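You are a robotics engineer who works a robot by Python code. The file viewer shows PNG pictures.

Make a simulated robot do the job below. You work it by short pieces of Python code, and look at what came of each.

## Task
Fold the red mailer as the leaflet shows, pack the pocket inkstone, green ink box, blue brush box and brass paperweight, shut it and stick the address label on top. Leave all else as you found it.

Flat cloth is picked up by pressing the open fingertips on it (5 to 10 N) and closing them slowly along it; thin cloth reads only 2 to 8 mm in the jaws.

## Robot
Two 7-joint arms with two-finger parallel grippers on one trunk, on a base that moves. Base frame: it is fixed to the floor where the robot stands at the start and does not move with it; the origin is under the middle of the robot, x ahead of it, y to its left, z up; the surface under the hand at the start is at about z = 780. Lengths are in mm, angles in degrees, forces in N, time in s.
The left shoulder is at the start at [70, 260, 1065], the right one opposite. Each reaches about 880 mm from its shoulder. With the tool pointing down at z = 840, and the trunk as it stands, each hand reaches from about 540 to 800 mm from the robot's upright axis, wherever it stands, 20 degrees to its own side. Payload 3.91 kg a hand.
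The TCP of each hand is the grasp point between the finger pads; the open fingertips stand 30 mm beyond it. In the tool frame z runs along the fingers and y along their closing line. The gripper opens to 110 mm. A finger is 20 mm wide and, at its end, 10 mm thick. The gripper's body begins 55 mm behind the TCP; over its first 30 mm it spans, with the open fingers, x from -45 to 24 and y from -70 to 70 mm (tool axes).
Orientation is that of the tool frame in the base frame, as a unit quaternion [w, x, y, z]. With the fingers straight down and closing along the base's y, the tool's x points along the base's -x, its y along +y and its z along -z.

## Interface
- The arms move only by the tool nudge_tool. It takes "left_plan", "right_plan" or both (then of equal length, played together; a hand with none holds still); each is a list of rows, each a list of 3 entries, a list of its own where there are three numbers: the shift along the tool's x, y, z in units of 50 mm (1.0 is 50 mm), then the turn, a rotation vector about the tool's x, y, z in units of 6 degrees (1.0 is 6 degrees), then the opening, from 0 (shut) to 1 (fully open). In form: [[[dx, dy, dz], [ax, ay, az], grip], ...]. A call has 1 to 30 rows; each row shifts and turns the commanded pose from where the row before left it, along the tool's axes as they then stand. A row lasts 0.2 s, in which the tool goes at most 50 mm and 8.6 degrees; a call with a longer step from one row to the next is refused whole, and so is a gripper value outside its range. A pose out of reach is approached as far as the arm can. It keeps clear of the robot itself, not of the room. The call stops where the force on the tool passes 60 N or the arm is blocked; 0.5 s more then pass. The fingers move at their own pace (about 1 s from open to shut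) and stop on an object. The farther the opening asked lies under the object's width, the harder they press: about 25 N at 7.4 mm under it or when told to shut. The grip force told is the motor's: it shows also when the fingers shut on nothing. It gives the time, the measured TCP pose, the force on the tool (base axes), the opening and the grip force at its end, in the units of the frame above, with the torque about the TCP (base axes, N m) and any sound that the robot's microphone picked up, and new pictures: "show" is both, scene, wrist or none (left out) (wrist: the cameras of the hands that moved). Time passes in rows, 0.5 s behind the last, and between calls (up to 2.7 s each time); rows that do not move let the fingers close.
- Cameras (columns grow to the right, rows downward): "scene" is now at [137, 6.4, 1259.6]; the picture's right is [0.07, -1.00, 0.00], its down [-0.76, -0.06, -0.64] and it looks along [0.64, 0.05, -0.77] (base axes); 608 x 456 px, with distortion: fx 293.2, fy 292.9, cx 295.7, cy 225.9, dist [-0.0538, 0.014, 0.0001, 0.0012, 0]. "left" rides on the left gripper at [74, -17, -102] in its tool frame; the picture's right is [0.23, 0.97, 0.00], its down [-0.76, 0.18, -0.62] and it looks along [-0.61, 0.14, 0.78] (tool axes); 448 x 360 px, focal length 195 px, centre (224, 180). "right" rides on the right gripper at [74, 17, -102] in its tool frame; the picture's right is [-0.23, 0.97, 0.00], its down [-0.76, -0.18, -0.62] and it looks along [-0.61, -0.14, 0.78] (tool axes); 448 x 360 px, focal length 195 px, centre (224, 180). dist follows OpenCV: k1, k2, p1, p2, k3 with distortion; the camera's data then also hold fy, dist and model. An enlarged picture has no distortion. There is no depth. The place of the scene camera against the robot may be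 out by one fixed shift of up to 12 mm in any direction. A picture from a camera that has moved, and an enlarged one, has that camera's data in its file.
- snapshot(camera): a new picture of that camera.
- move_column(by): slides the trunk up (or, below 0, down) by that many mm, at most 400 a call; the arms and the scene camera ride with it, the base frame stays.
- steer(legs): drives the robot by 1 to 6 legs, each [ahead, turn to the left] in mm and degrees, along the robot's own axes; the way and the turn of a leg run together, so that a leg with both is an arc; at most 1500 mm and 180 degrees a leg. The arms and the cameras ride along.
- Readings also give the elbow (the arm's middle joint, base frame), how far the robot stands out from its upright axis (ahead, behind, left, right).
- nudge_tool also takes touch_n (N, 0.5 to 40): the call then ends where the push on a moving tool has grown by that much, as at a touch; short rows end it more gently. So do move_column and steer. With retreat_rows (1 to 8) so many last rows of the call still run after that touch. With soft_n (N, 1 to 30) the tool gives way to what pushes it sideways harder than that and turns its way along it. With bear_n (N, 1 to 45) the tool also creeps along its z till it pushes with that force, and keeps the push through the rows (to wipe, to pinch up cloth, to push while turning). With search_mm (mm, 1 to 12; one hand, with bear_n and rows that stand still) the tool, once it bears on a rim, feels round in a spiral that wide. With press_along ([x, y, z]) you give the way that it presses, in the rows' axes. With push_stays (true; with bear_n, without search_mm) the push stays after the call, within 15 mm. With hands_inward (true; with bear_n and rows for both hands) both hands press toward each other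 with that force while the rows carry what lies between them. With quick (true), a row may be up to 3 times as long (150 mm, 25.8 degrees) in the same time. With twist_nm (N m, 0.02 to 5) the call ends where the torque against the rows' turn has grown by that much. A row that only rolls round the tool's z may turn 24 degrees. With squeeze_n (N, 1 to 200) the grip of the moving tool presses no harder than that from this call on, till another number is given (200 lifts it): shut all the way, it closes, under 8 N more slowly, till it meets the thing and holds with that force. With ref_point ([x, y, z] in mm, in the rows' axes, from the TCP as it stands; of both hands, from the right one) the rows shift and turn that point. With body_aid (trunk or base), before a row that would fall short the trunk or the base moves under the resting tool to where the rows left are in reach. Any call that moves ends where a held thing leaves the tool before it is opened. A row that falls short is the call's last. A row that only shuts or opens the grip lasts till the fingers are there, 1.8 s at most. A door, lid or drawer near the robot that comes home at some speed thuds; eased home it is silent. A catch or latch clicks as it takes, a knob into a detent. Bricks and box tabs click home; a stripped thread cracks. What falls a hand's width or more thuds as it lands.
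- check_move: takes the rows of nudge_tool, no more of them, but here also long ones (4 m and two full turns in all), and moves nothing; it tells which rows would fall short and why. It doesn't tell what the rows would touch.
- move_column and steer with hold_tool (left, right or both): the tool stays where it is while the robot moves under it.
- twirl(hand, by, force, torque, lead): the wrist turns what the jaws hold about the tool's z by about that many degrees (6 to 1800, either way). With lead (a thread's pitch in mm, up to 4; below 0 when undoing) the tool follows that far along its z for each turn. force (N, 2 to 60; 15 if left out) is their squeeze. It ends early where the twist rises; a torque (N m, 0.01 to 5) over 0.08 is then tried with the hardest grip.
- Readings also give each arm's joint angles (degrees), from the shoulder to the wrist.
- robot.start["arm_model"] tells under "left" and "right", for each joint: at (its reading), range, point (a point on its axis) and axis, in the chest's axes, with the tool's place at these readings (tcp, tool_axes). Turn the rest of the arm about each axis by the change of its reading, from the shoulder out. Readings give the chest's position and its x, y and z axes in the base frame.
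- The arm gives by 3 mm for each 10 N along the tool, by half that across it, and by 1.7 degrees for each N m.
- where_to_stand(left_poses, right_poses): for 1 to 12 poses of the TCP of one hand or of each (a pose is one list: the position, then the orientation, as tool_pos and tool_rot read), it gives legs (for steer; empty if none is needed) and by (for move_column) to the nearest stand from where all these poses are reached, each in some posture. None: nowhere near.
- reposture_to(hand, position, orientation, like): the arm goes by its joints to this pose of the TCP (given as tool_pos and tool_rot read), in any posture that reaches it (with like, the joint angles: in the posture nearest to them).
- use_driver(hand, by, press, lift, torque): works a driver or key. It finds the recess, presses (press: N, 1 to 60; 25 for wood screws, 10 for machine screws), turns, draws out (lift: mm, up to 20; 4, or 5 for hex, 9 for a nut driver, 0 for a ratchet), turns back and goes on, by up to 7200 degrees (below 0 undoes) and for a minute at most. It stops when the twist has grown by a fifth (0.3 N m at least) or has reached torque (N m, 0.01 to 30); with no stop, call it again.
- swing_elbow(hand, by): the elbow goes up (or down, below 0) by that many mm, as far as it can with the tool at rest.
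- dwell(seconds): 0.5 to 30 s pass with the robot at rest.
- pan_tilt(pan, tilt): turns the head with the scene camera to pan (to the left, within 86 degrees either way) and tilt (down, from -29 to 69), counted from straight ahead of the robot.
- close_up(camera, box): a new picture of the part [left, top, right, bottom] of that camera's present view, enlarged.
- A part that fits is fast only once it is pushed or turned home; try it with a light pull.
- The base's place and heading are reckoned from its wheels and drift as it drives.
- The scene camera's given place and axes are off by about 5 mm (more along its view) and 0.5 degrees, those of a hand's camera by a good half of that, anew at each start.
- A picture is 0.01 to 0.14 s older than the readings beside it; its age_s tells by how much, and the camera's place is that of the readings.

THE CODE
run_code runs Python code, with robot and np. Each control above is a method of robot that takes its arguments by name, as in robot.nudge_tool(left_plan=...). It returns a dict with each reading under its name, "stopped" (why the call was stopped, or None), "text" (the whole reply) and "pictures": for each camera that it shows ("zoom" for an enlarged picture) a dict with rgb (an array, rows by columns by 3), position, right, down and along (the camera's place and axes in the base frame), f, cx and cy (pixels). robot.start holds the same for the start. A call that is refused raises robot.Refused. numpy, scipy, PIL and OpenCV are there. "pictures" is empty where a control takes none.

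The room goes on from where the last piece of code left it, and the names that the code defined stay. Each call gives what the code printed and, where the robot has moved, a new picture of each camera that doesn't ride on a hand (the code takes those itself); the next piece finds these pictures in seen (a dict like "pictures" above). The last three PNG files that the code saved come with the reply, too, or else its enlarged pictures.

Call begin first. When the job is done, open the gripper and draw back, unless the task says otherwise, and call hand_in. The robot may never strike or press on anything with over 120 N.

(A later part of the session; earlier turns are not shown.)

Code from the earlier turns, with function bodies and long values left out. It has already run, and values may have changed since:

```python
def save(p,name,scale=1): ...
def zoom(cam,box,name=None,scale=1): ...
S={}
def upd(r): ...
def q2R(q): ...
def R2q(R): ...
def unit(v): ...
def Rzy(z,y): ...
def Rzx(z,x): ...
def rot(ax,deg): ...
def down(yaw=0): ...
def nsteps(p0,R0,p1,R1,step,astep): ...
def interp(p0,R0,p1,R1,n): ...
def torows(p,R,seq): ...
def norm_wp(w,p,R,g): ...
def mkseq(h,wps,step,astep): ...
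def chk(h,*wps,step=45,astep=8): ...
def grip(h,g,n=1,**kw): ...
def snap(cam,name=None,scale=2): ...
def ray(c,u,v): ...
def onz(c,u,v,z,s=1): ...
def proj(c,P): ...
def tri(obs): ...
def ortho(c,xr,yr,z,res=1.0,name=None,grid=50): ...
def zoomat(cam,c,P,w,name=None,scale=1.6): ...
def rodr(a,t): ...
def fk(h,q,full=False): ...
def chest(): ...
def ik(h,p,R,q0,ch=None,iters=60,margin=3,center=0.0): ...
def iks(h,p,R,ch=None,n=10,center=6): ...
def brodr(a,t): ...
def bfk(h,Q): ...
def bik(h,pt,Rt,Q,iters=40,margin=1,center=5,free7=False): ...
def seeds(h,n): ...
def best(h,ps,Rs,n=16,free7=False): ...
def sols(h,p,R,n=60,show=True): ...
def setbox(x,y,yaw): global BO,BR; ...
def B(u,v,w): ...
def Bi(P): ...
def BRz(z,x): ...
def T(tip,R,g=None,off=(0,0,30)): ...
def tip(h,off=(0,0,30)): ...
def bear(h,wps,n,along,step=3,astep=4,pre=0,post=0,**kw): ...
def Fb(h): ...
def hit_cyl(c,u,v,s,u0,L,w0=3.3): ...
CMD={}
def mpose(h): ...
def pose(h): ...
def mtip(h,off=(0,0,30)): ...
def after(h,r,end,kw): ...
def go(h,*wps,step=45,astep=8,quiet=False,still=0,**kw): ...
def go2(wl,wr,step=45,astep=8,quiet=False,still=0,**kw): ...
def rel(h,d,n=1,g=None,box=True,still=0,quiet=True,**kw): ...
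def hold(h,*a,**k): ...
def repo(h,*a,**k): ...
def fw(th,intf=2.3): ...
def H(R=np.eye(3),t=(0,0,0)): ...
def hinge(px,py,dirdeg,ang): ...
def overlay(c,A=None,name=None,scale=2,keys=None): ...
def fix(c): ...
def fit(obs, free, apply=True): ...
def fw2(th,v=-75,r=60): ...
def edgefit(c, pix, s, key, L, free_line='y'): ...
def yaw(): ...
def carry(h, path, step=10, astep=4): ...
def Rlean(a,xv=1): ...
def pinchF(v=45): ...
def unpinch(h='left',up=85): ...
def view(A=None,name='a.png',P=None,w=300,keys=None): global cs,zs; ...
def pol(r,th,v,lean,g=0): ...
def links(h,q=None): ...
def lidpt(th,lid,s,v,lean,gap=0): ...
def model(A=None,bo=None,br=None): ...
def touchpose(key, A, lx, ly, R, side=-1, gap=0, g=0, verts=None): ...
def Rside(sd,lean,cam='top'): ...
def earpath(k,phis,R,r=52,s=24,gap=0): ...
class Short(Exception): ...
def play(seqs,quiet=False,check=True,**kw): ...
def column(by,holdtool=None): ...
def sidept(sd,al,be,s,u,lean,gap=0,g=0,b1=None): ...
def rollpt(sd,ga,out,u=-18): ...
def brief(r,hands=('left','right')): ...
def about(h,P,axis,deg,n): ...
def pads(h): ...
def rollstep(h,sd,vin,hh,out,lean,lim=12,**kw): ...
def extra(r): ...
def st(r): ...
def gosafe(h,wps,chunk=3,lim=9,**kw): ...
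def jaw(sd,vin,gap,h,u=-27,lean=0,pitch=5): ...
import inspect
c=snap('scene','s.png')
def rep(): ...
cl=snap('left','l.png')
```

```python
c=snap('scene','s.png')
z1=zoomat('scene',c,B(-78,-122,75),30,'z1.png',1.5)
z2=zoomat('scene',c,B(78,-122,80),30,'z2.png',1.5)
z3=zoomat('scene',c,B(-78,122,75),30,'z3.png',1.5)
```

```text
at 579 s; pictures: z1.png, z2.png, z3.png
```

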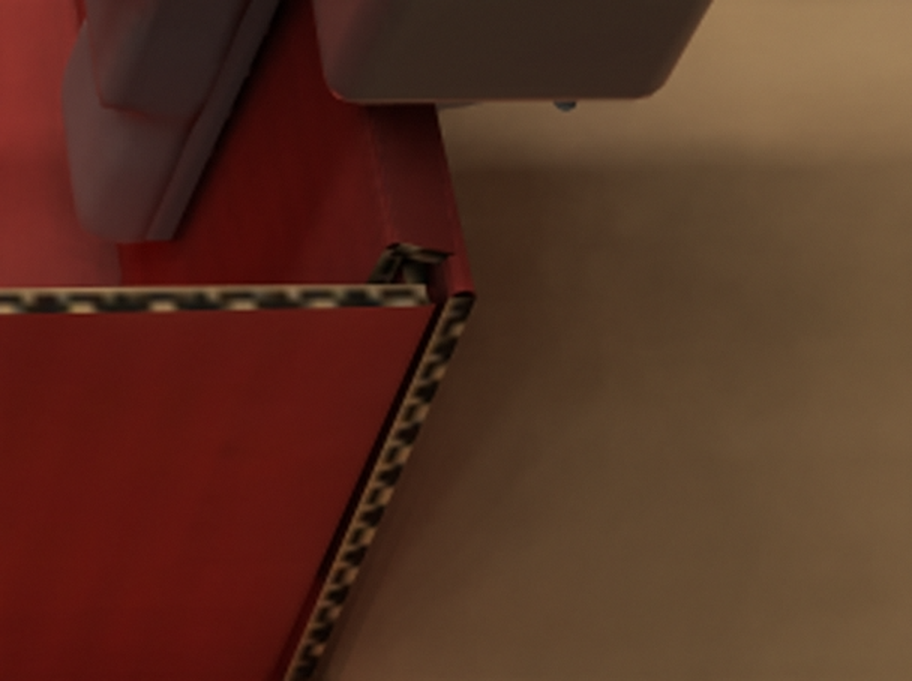

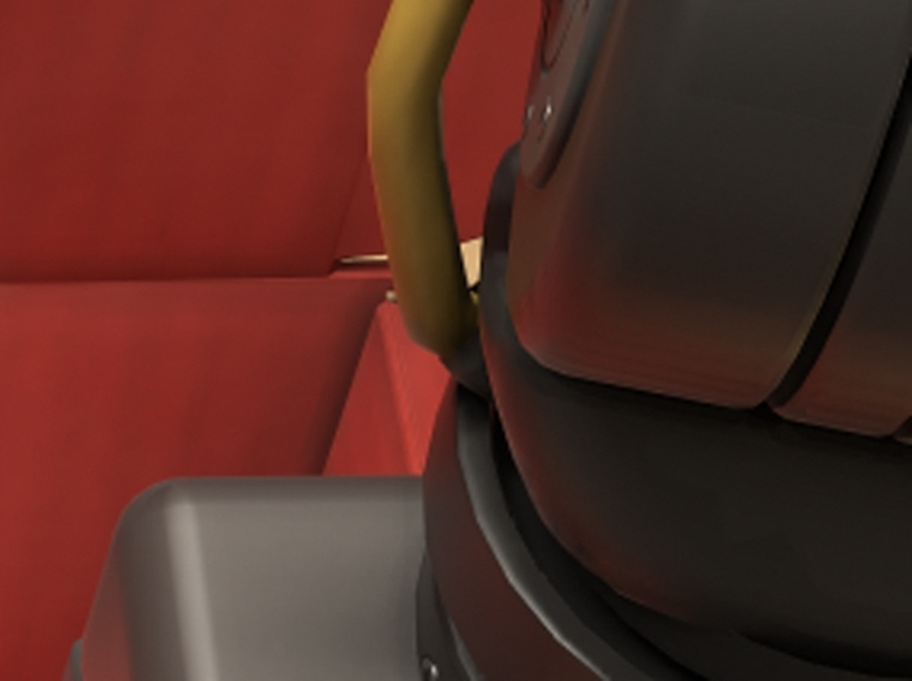

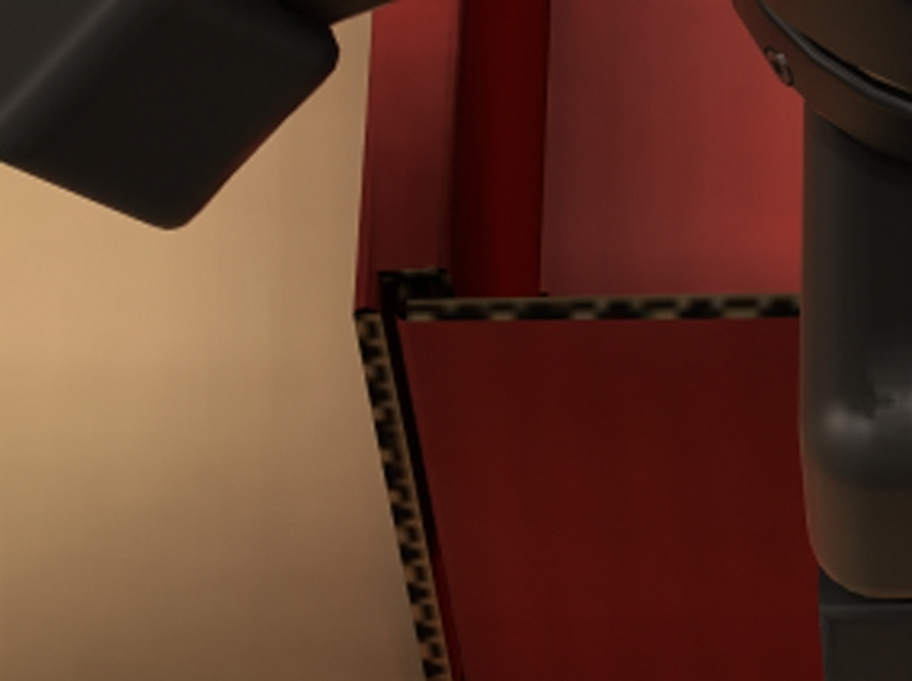

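```python
for hh,p in ((17,7),(14,9),(11,11),(8.5,13)):
    r=go('right',jaw(-1,119.2,6.3,hh,u=-26,pitch=p),still=2,quiet=True); rep(); print(extra(r), S['right_moment'])
    if abs(Fb('right')[2])>24 or 'click' in r['text']: break
z1=zoomat('scene',c,B(-60,-122,75),60,'z1.png',1.5)
```

```text
pads [ -27.5 -127.1   21.8] [ -27.5 -116.8   21.8] F [-1.5  0.  13.1] gF 11.6 L [ 2.9 -4.1 10.6]
 [0.17, 0.0, 0.03]
pads [ -25.1 -127.7   20.7] [ -25.1 -117.5   20.7] F [-0.3  0.4 13.1] gF 11.9 L [ 1.2 -4.7 10.7]
 [0.21, 0.0, 0.05]
pads [ -25.1 -128.    15.1] [ -25.1 -118.6   15. ] F [ 1.6 -1.7 11.6] gF 10.4 L [ 0.9 -2.3 11.2]
heard: click, click [-0.08, 0.11, -0.02]
at 582 s; pictures: scene, z1.png
```

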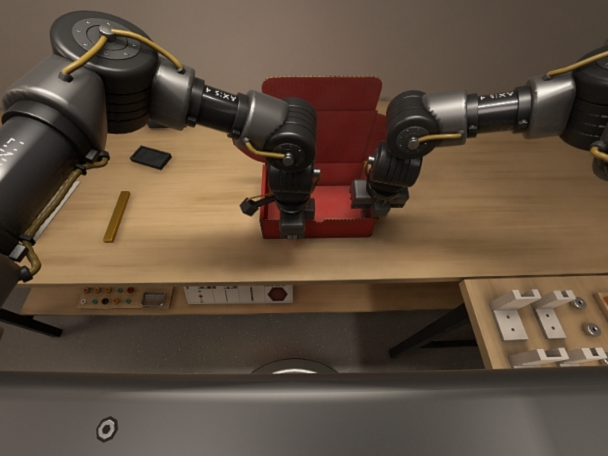

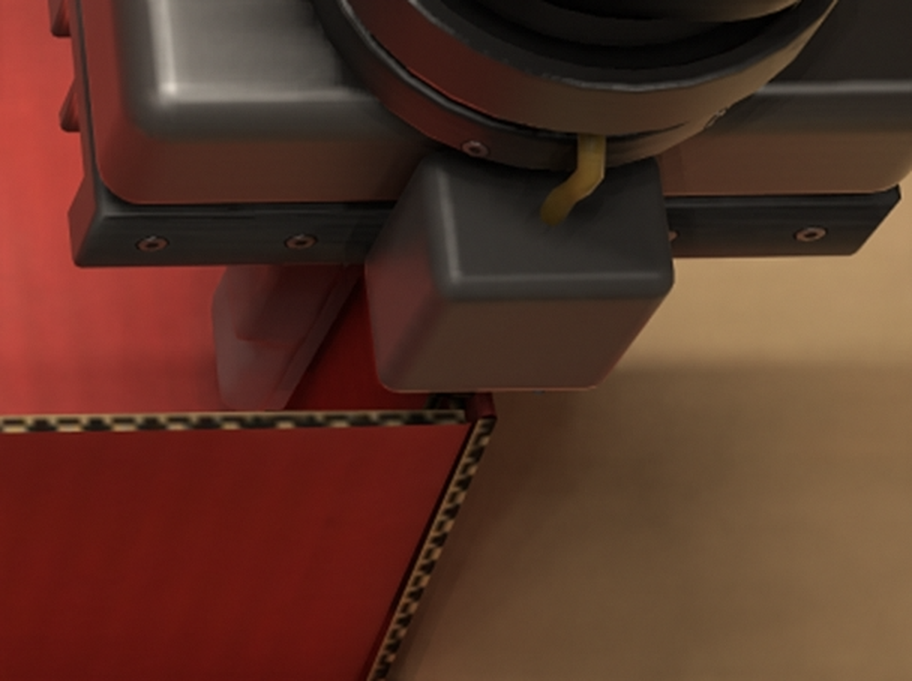

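```python
r=go('right',jaw(-1,123.5-12,24,16,u=-26,pitch=11),still=3,quiet=True); rep(); print(extra(r))
r=go('right',jaw(-1,123.5-12,24,60,u=-28,pitch=9),jaw(-1,123.5-12,24,130,u=-50,pitch=8),jaw(-1,200,24,150,u=-70,pitch=8),still=1,quiet=True); rep(); print(extra(r))
c=snap('scene','s.png')
z1=zoomat('scene',c,B(0,-60,50),130,'z1.png',1.7)
```

```text
pads [ -26.8 -136.2   14.8] [ -26.7 -111.8   14.7] F [ 0.2 -0.1 -0.4] gF 0.0 L [-0.7 -2.2 11.6]

pads [ -69.6 -224.5  148.9] [ -69.6 -200.1  148.9] F [ 1.1 -0.1 -0.3] gF 0.0 L [-0.1 -1.6 13.2]
at 584 s; pictures: scene, s.png, z1.png
```

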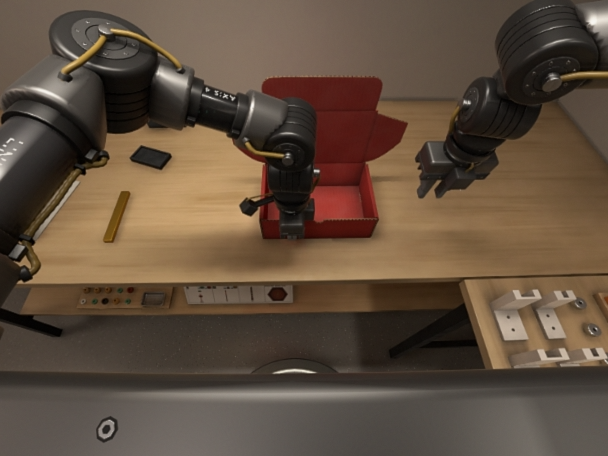

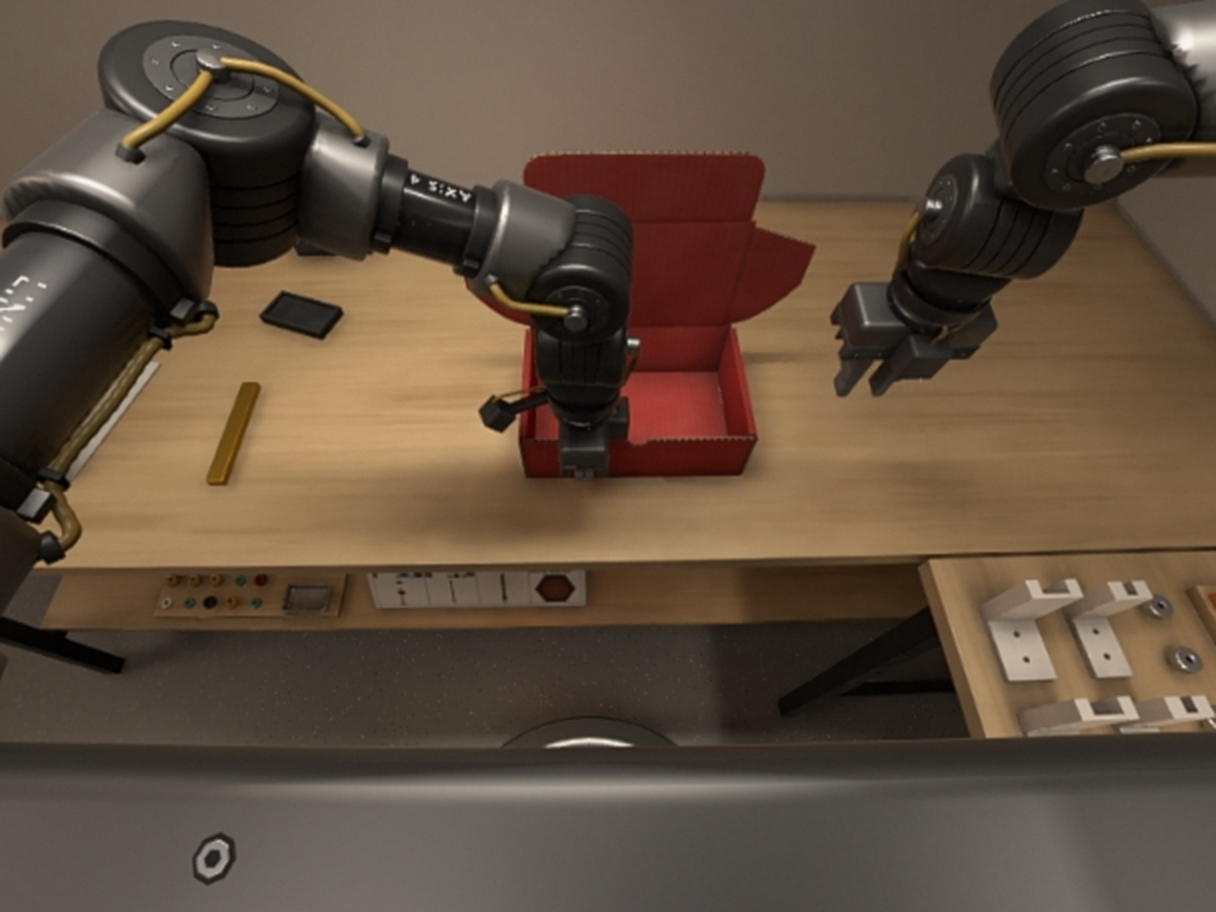

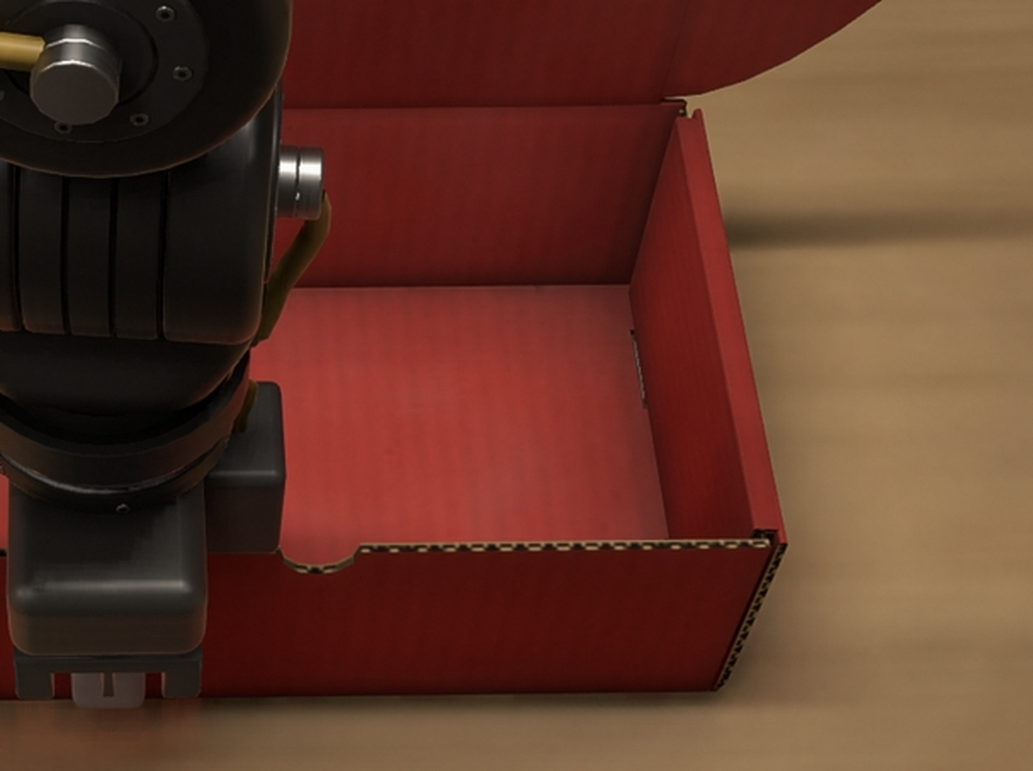

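```python
CMD.pop('left',None)
p,R=mpose('left'); print(p,R, Bi(mtip('left')))
r=grip('left',22/110,1); st(r)
print(Fb('left'), Bi(mtip('left')))
r=rel('left',(0,0,30),2); print(Fb('left'))
r=rel('left',(-5,0,90),3); print(Fb('left'))
r=rel('left',(0,200,20),5); print(Fb('left'), Bi(mtip('left')))
c=snap('scene','s.png')
z1=zoomat('scene',c,B(0,0,100),240,'z1.png',1.9)
```

```text
[ 462.3 -236.9  824. ] [[-0.    1.    0.01]
 [ 1.   -0.    0.  ]
 [ 0.    0.01 -1.  ]] [-82.34  59.16  14.  ]
t=585 left tipB=[-81.5  59.6   9.1] zB=[ 0.  0. -1.] FB=[-0.1  0.3  0.3] gap=21.8 gf=0 J=[  91   -3 -117   91  -63    0   95]
R [ -69.37 -213.05  149.49] [-0.4 -0.3 -0.7]  L [-81.49  59.55   9.1 ] [-0.1  0.3  0.3] 
[-0.1  0.3  0.3] [-81.49  59.55   9.1 ]
[-0.01 -1.2  -0.2 ]
[-0.3 -0.4 -0.2]
[ 0.1 -0.7 -0.1] [-85.44 259.47 147.7 ]
at 589 s; pictures: scene, s.png, z1.png
```

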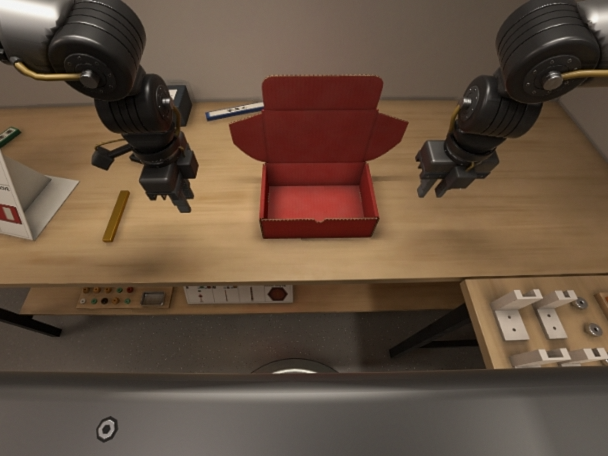

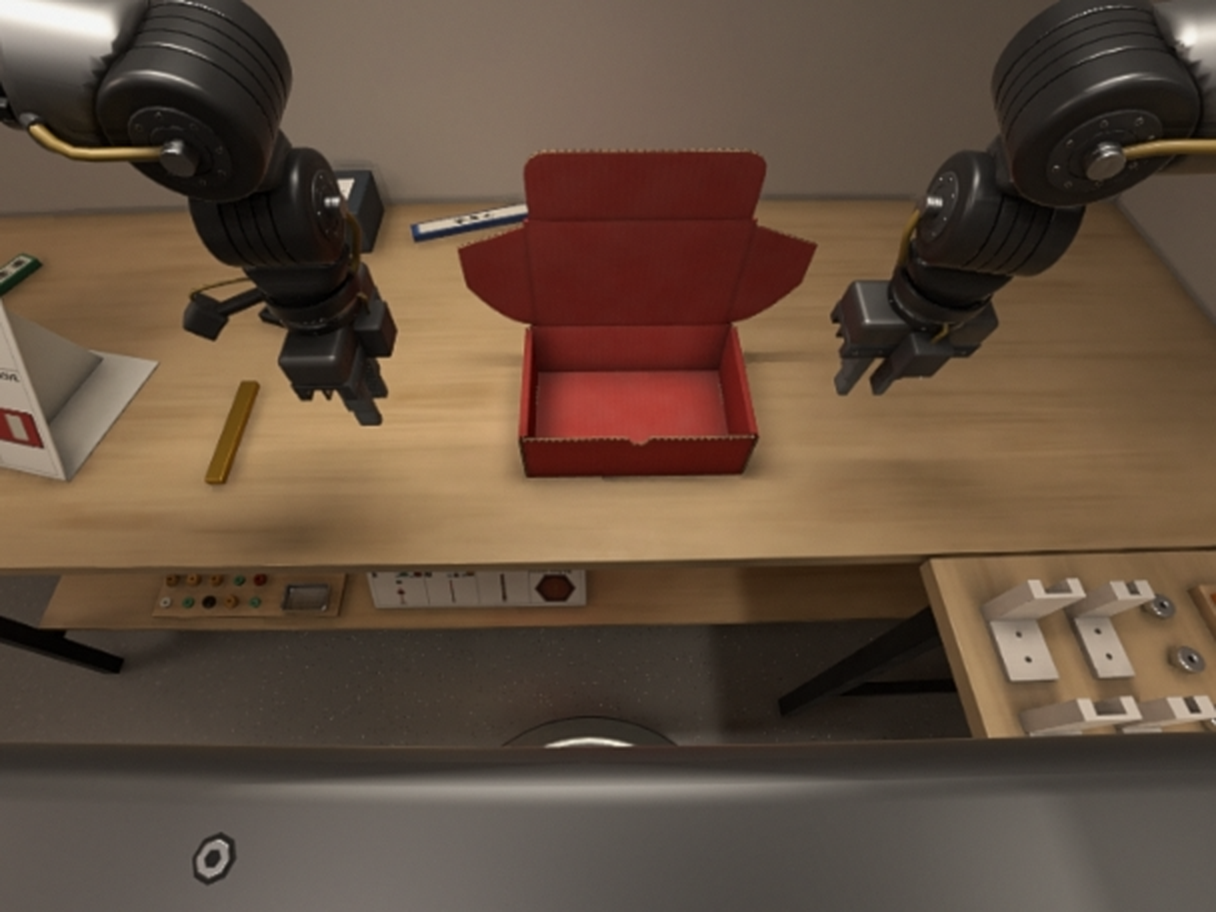

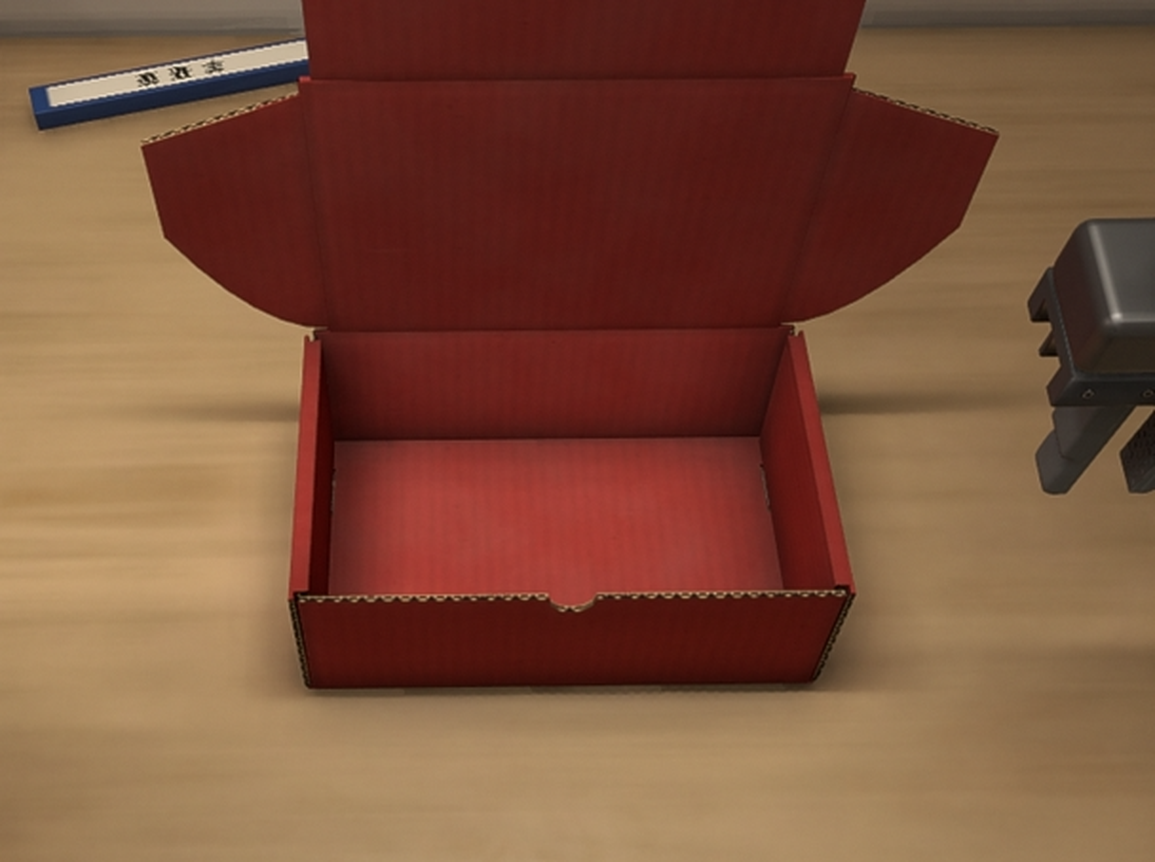

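```python
r=robot.pan_tilt(pan=45,tilt=40); upd(r); c1=snap('scene','p1.png')
r=robot.pan_tilt(pan=80,tilt=40); upd(r); c2=snap('scene','p2.png')
r=robot.pan_tilt(pan=0,tilt=69); upd(r); c3=snap('scene','p3.png')
print(c3['position'])
print(robot.start['text'][:3000])
```

```text
[ 111.3 -238.  1368. ]
t: 0.0
left_tool_pos: [536.2, 338.2, 1058.8]
left_tool_rot: [0.0, -0.001, 1.0, 0.0]
left_wrist_force: [-0.3, 0.5, 1.0]
left_moment: [-0.02, 0.0, 0.0]
left_finger_gap: 109.9
left_gripper_force: 0.1
left_joint angles: [139.0, 30.7, -129.3, 87.1, -83.6, 40.9, 134.1]
left_elbow: [308.4, 437.3, 1305.1]
right_tool_pos: [383.3, -50.4, 1080.4]
right_tool_rot: [0.0, 0.0, 1.0, -0.001]
right_wrist_force: [0.0, 0.3, 0.5]
right_moment: [-0.03, 0.02, 0.01]
right_finger_gap: 109.9
right_gripper_force: 0.1
right_joint angles: [133.1, 10.2, -87.2, 109.9, -83.6, 43.3, -166.8]
right_elbow: [346.5, -296.3, 1324.9]
trunk travel left (down, up): [-575.0, 365.0]
robot x, y, heading: [2.6, 2.2, 0.2]
stands out: [590.0, 284.0, 517.0, 356.0]
chest position: [0.6, 0.5, 1065.1]
chest axes: [[1.0, 0.0, -0.0002], [0.0, 1.0, -0.0001], [0.0002, 0.0001, 1.0]]
head pan, tilt: [4.2, 50.0]
at 593 s; pictures: scene, p1.png, p2.png, p3.png
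```

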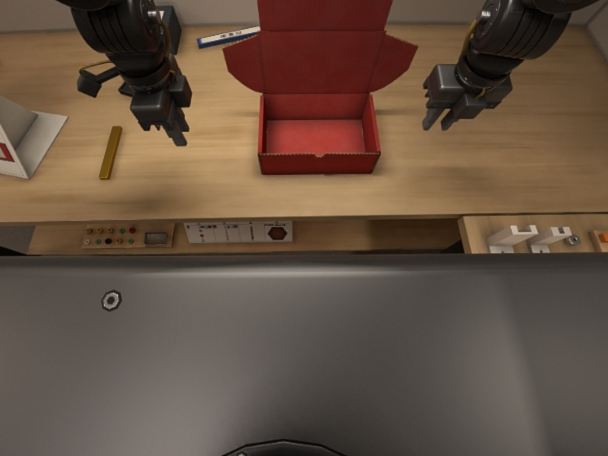

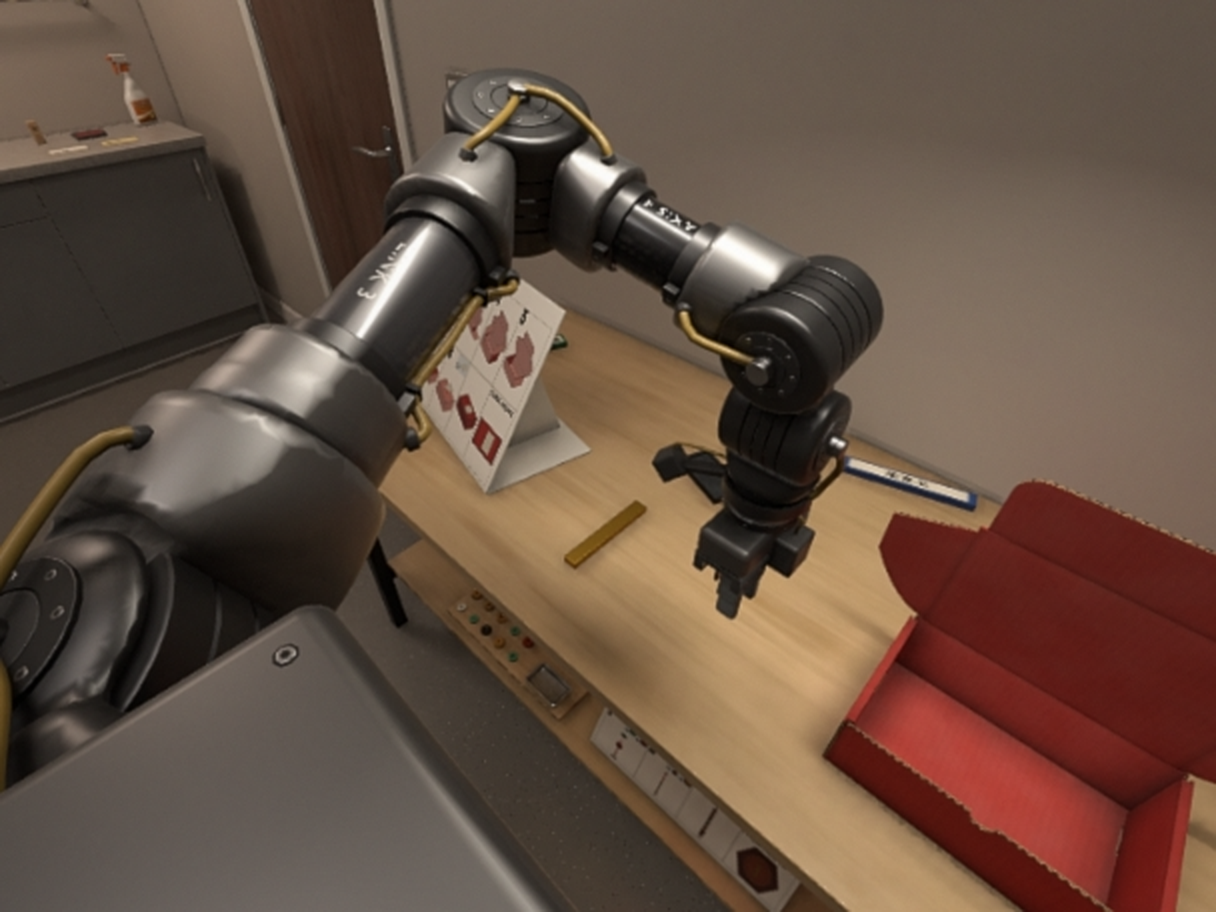

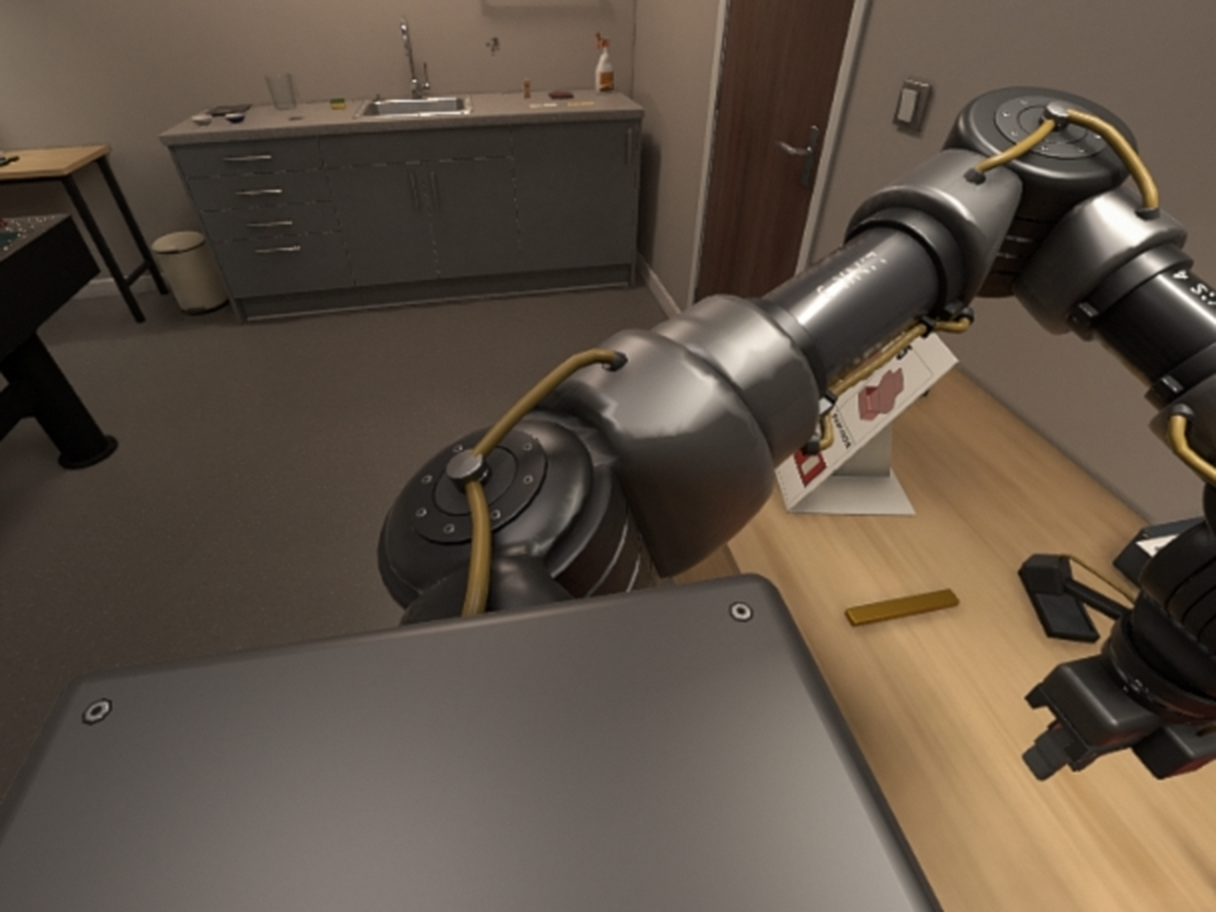

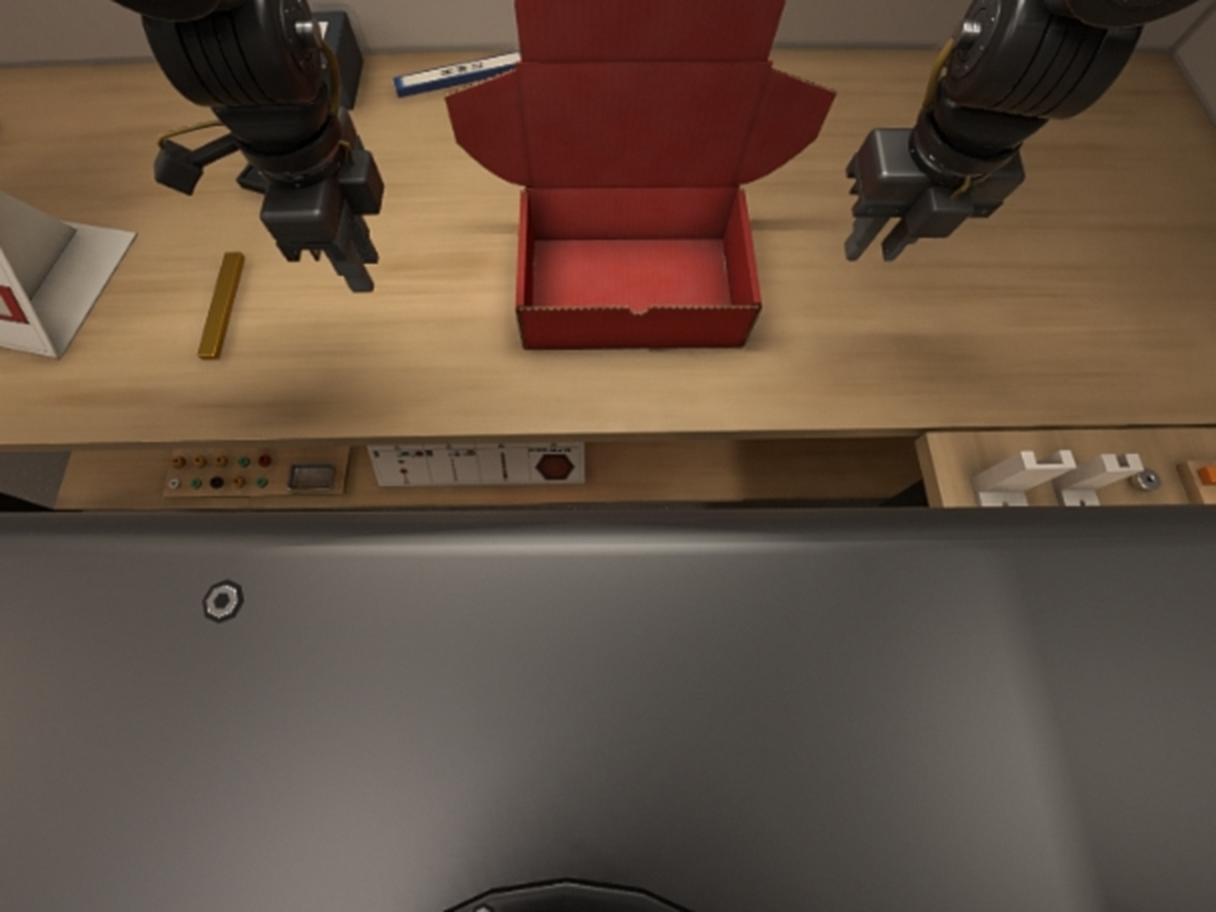

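```python
r=robot.pan_tilt(pan=10,tilt=52); upd(r)
r=robot.steer(legs=[[60,0]]); upd(r); print(r['stopped'], S['robot x, y, heading'], S['chest position'])
CMD.clear()
print(mtip('left'), mtip('right'))
print(down(0), down(90))
R=Rzx([0.17,0,-0.985],[1,0,0])
print(R)
wp=T(np.array([690,150,900.]),R,1.0)
print(chk('left',wp) if 'chk' in globals() else '')
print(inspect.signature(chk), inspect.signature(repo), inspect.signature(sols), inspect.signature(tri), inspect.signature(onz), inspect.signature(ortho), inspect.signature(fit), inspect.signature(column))
```

```text
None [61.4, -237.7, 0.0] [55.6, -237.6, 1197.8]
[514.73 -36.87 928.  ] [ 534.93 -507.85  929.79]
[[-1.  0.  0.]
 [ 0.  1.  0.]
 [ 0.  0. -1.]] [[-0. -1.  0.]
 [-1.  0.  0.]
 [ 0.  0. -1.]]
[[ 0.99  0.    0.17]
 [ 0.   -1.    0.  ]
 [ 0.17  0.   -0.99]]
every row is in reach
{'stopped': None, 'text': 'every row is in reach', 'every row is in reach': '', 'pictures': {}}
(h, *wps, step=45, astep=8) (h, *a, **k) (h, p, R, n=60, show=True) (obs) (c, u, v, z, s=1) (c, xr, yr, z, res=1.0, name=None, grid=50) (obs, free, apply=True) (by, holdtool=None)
at 596 s; pictures: scene
```

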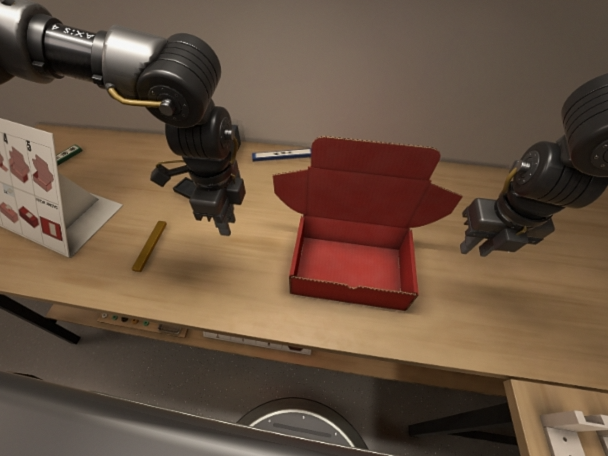

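```python
def Rv(a,pitch=0):
    # vertical tool, camera (tool x) toward heading a (deg)
    x=np.array([np.cos(np.radians(a)),np.sin(np.radians(a)),0])
    return Rzx([0,0,-1.],x)
r=go('left',T(np.array([720,150,900.]),Rv(70),1.0),still=1); 
cl=snap('left','l.png')
cL1=cl
ortho(cl,(640,840),(80,280),794,0.25,'o.png',grid=20)
c=snap('scene','s.png')
```

```text
t=599 left tipB=[178.4 445.1 119.4] zB=[-0.  0. -1.] FB=[ 0.3  0.3 -0.5] gap=109.6 gf=0 J=[ 102   24 -132   51  -66   31   10]
at 599 s; pictures: scene, l.png, o.png, s.png
```

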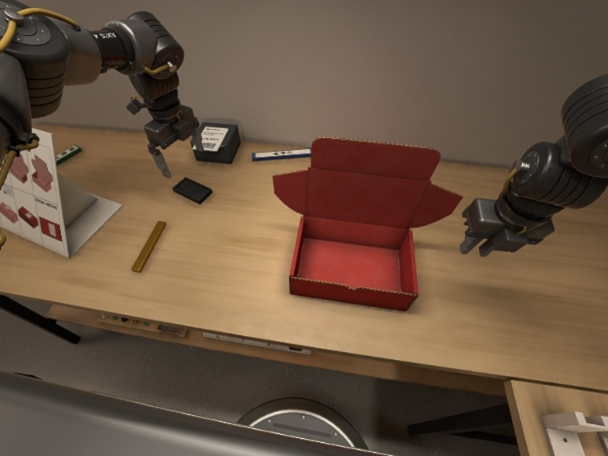

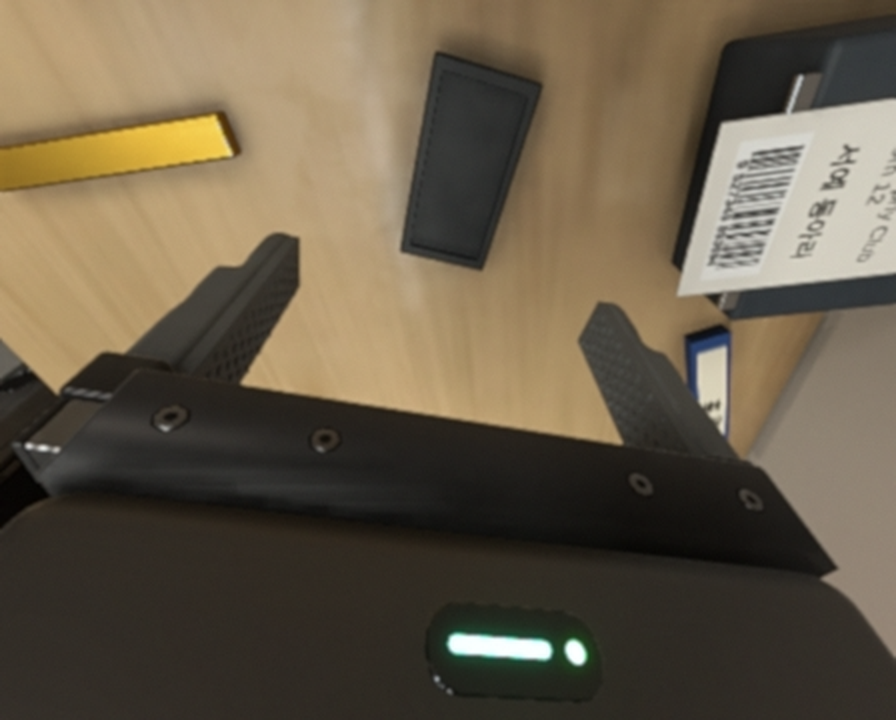

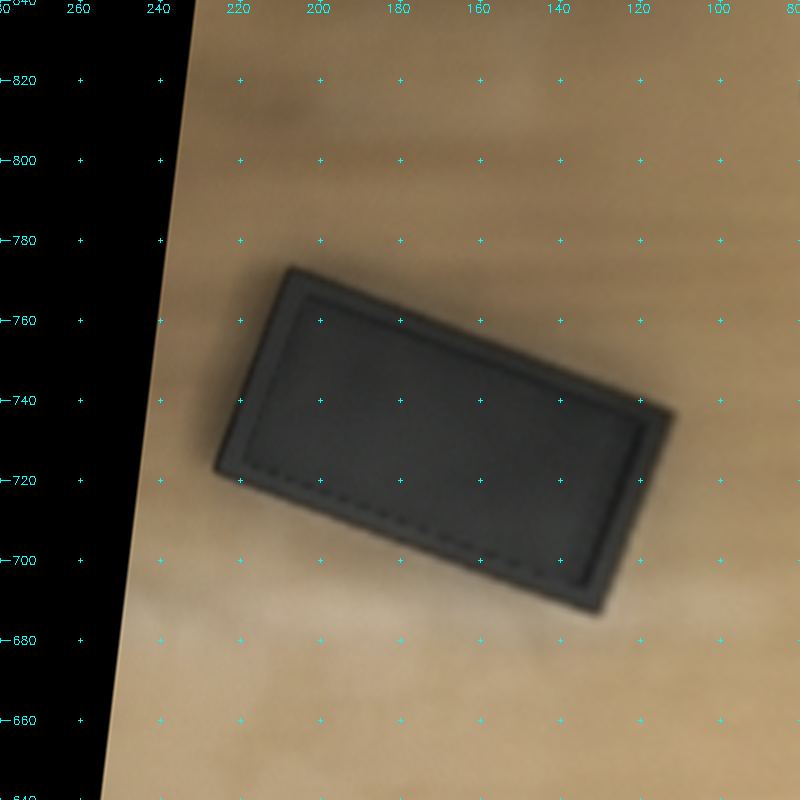

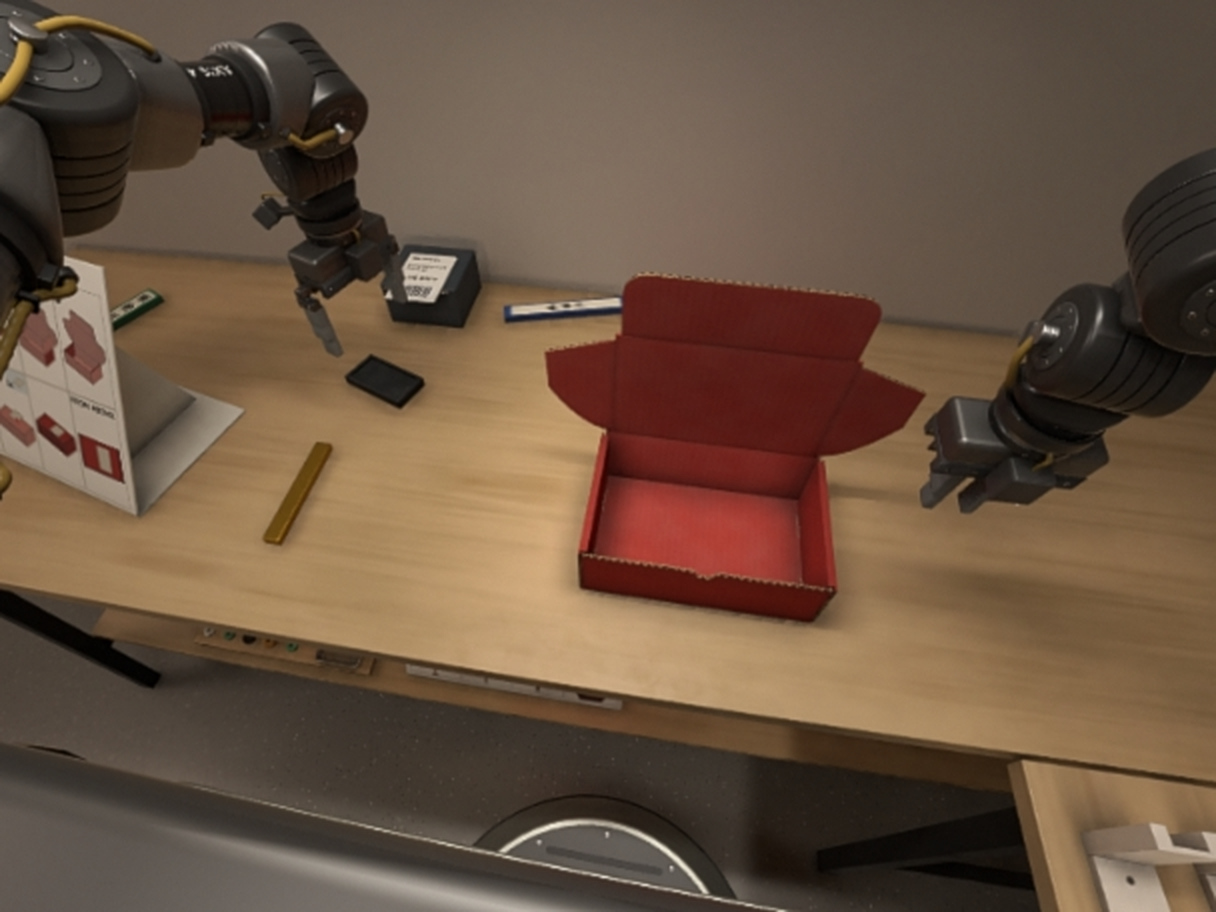

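```python
cs1=c
zd=zoomat('scene',c,np.array([870,150,850.]),110,'z1.png',1.6)
zb=zoomat('scene',c,np.array([935,-50,790.]),130,'z2.png',1.6)
zr=zoomat('scene',c,np.array([535,205,790.]),110,'z3.png',1.6)
print(c['position'], zd['position'])
```

```text
[ 192.1 -223.4 1390. ] [ 192.1 -223.4 1390. ]
at 599 s; pictures: z1.png, z2.png, z3.png
```

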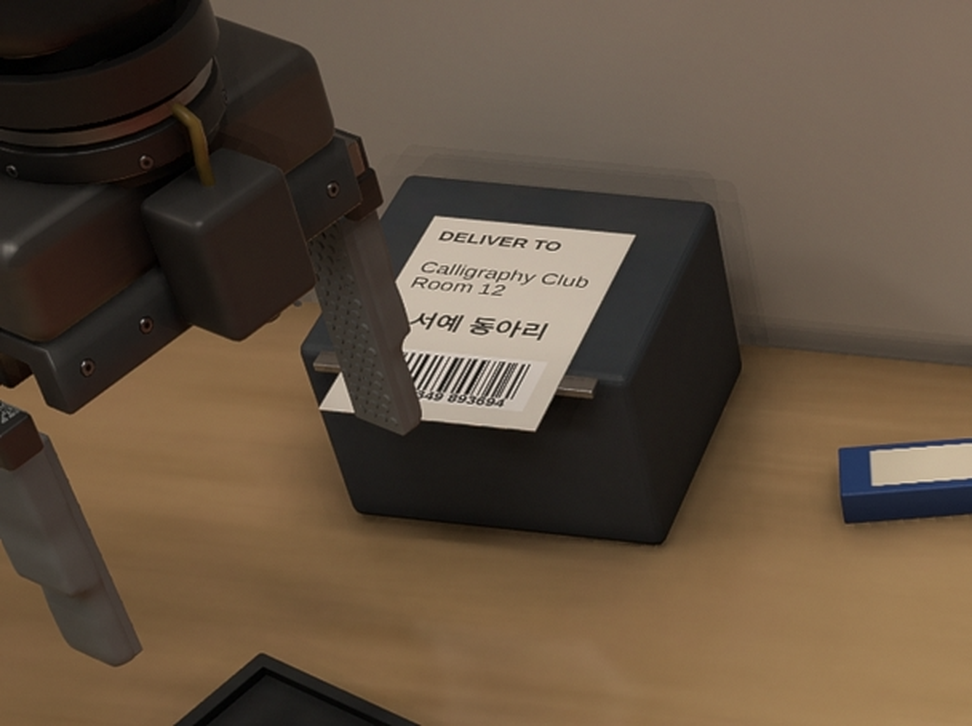

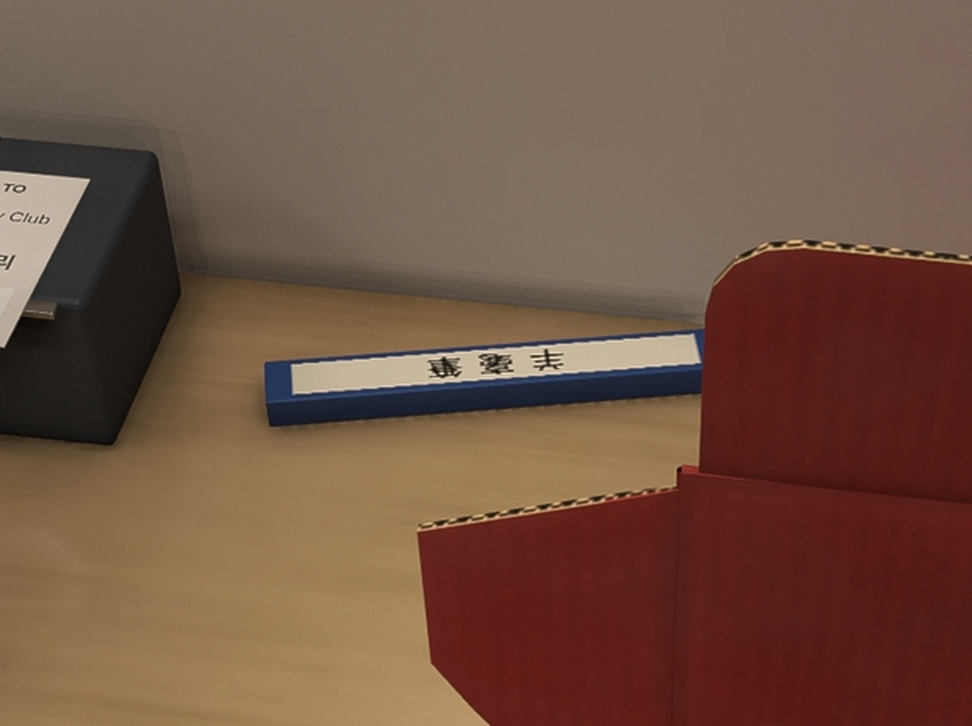

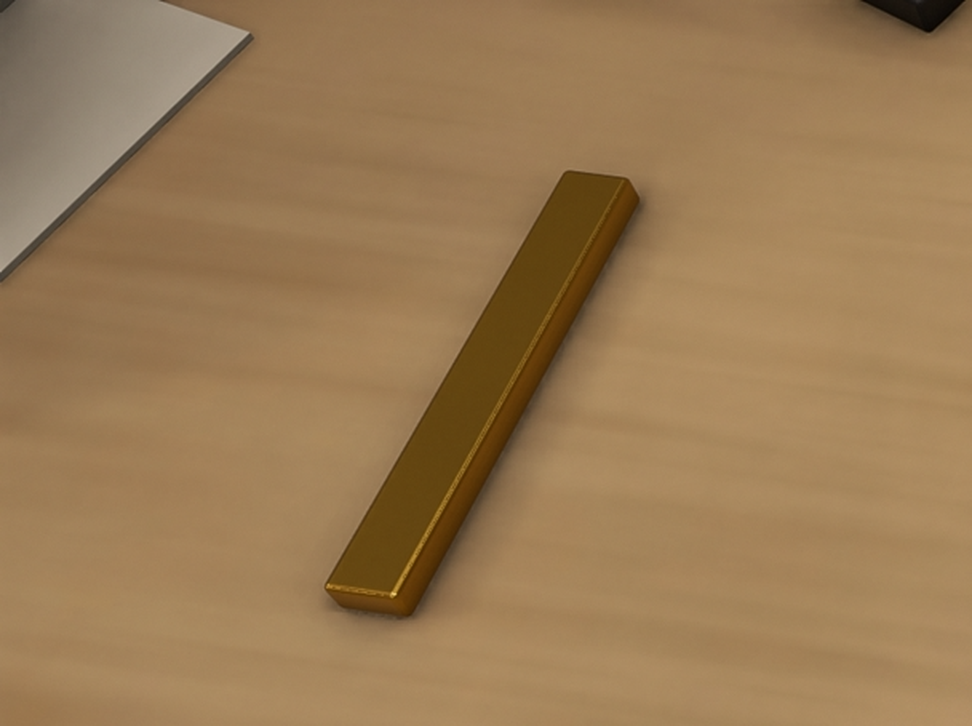

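```python
def tri2(obs):
    A=np.zeros((3,3)); b=np.zeros(3); L=[]
    for cc,u,v,s in obs:
        p0=np.array(cc['position'],float); q=onz(cc,u,v,700.,s); d=q-p0; d/=np.linalg.norm(d)
        M=np.eye(3)-np.outer(d,d); A+=M; b+=M@p0; L.append((M,p0))
    X=np.linalg.solve(A,b); return X, [np.linalg.norm(M@(X-p0)) for M,p0 in L]
print('label L',tri2([(zd,319,408,1.6),(cL1,722,122,2)]))
print('label R',tri2([(zd,537,431,1.6),(cL1,678,296,2)]))
print('ink corner', tri2([(zd,261,654,1.6),(cL1,542,85,2)]))
print('disp bottom', onz(zd,358,513,780,1.6), onz(zd,664,544,780,1.6), onz(zd,742,370,780,1.6))
for z in (850,855,860): print(z,[np.round(onz(zd,u,v,z,1.6)) for u,v in ((319,408),(537,431),(635,235),(434,216),(592,392),(316,364))])
print('brush', onz(zb,272,427,780,1.6), onz(zb,701,392,780,1.6), [np.round(onz(zb,u,v,796,1.6)) for u,v in ((267,403),(265,362),(292,394),(290,363),(700,363),(695,333))])
print('brass', onz(zr,410,617,780,1.6), onz(zr,640,200,780,1.6), [np.round(onz(zr,u,v,790,1.6)) for u,v in ((325,588),(396,597),(628,178),(565,171))])
print(tri2([(zr,565,171,1.6),(cL1,220,112,2)]),tri2([(zr,628,178,1.6),(cL1,237,152,2)]))
```

```text
label L (array([828.2 , 193.32, 861.55]), [np.float64(0.44863491078013357), np.float64(0.4486349107803702)])
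label R (array([830.56, 117.98, 860.23]), [np.float64(0.41357931195143943), np.float64(0.41357931195126446)])
ink corner (array([771.56, 208.66, 800.06]), [np.float64(1.1385148055736118), np.float64(1.1385148055737007)])
disp bottom [868.85 219.14 780.  ] [871.42 101.52 780.  ] [976.74 102.89 780.  ]
850 [array([841., 202., 850.]), array([842., 125., 850.]), array([958., 127., 850.]), array([957., 205., 850.]), array([866., 113., 850.]), array([865., 213., 850.])]
855 [array([835., 199., 855.]), array([836., 121., 855.]), array([951., 124., 855.]), array([950., 201., 855.]), array([860., 110., 855.]), array([858., 209., 855.])]
860 [array([829., 195., 860.]), array([830., 118., 860.]), array([944., 121., 860.]), array([943., 197., 860.]), array([853., 107., 860.]), array([852., 205., 860.])]
brush [893.97  37.72 780.  ] [ 948.93 -141.82  780.  ] [array([890.,  37., 796.]), array([917.,  45., 796.]), array([898.,  28., 796.]), array([918.,  34., 796.]), array([ 948., -141.,  796.]), array([ 969., -136.,  796.])]
brass [458.01 197.76 780.  ] [606.89 199.75 780.  ] [array([458., 218., 790.]), array([459., 198., 790.]), array([608., 200., 790.]), array([607., 221., 790.])]
(array([605.76, 216.99, 792.67]), [np.float64(1.9196077606355806), np.float64(1.9196077606355406)]) (array([606.46, 197.45, 792.43]), [np.float64(1.2155267199267037), np.float64(1.2155267199266753)])
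at 599 s; pictures: none, as the robot has not moved
```

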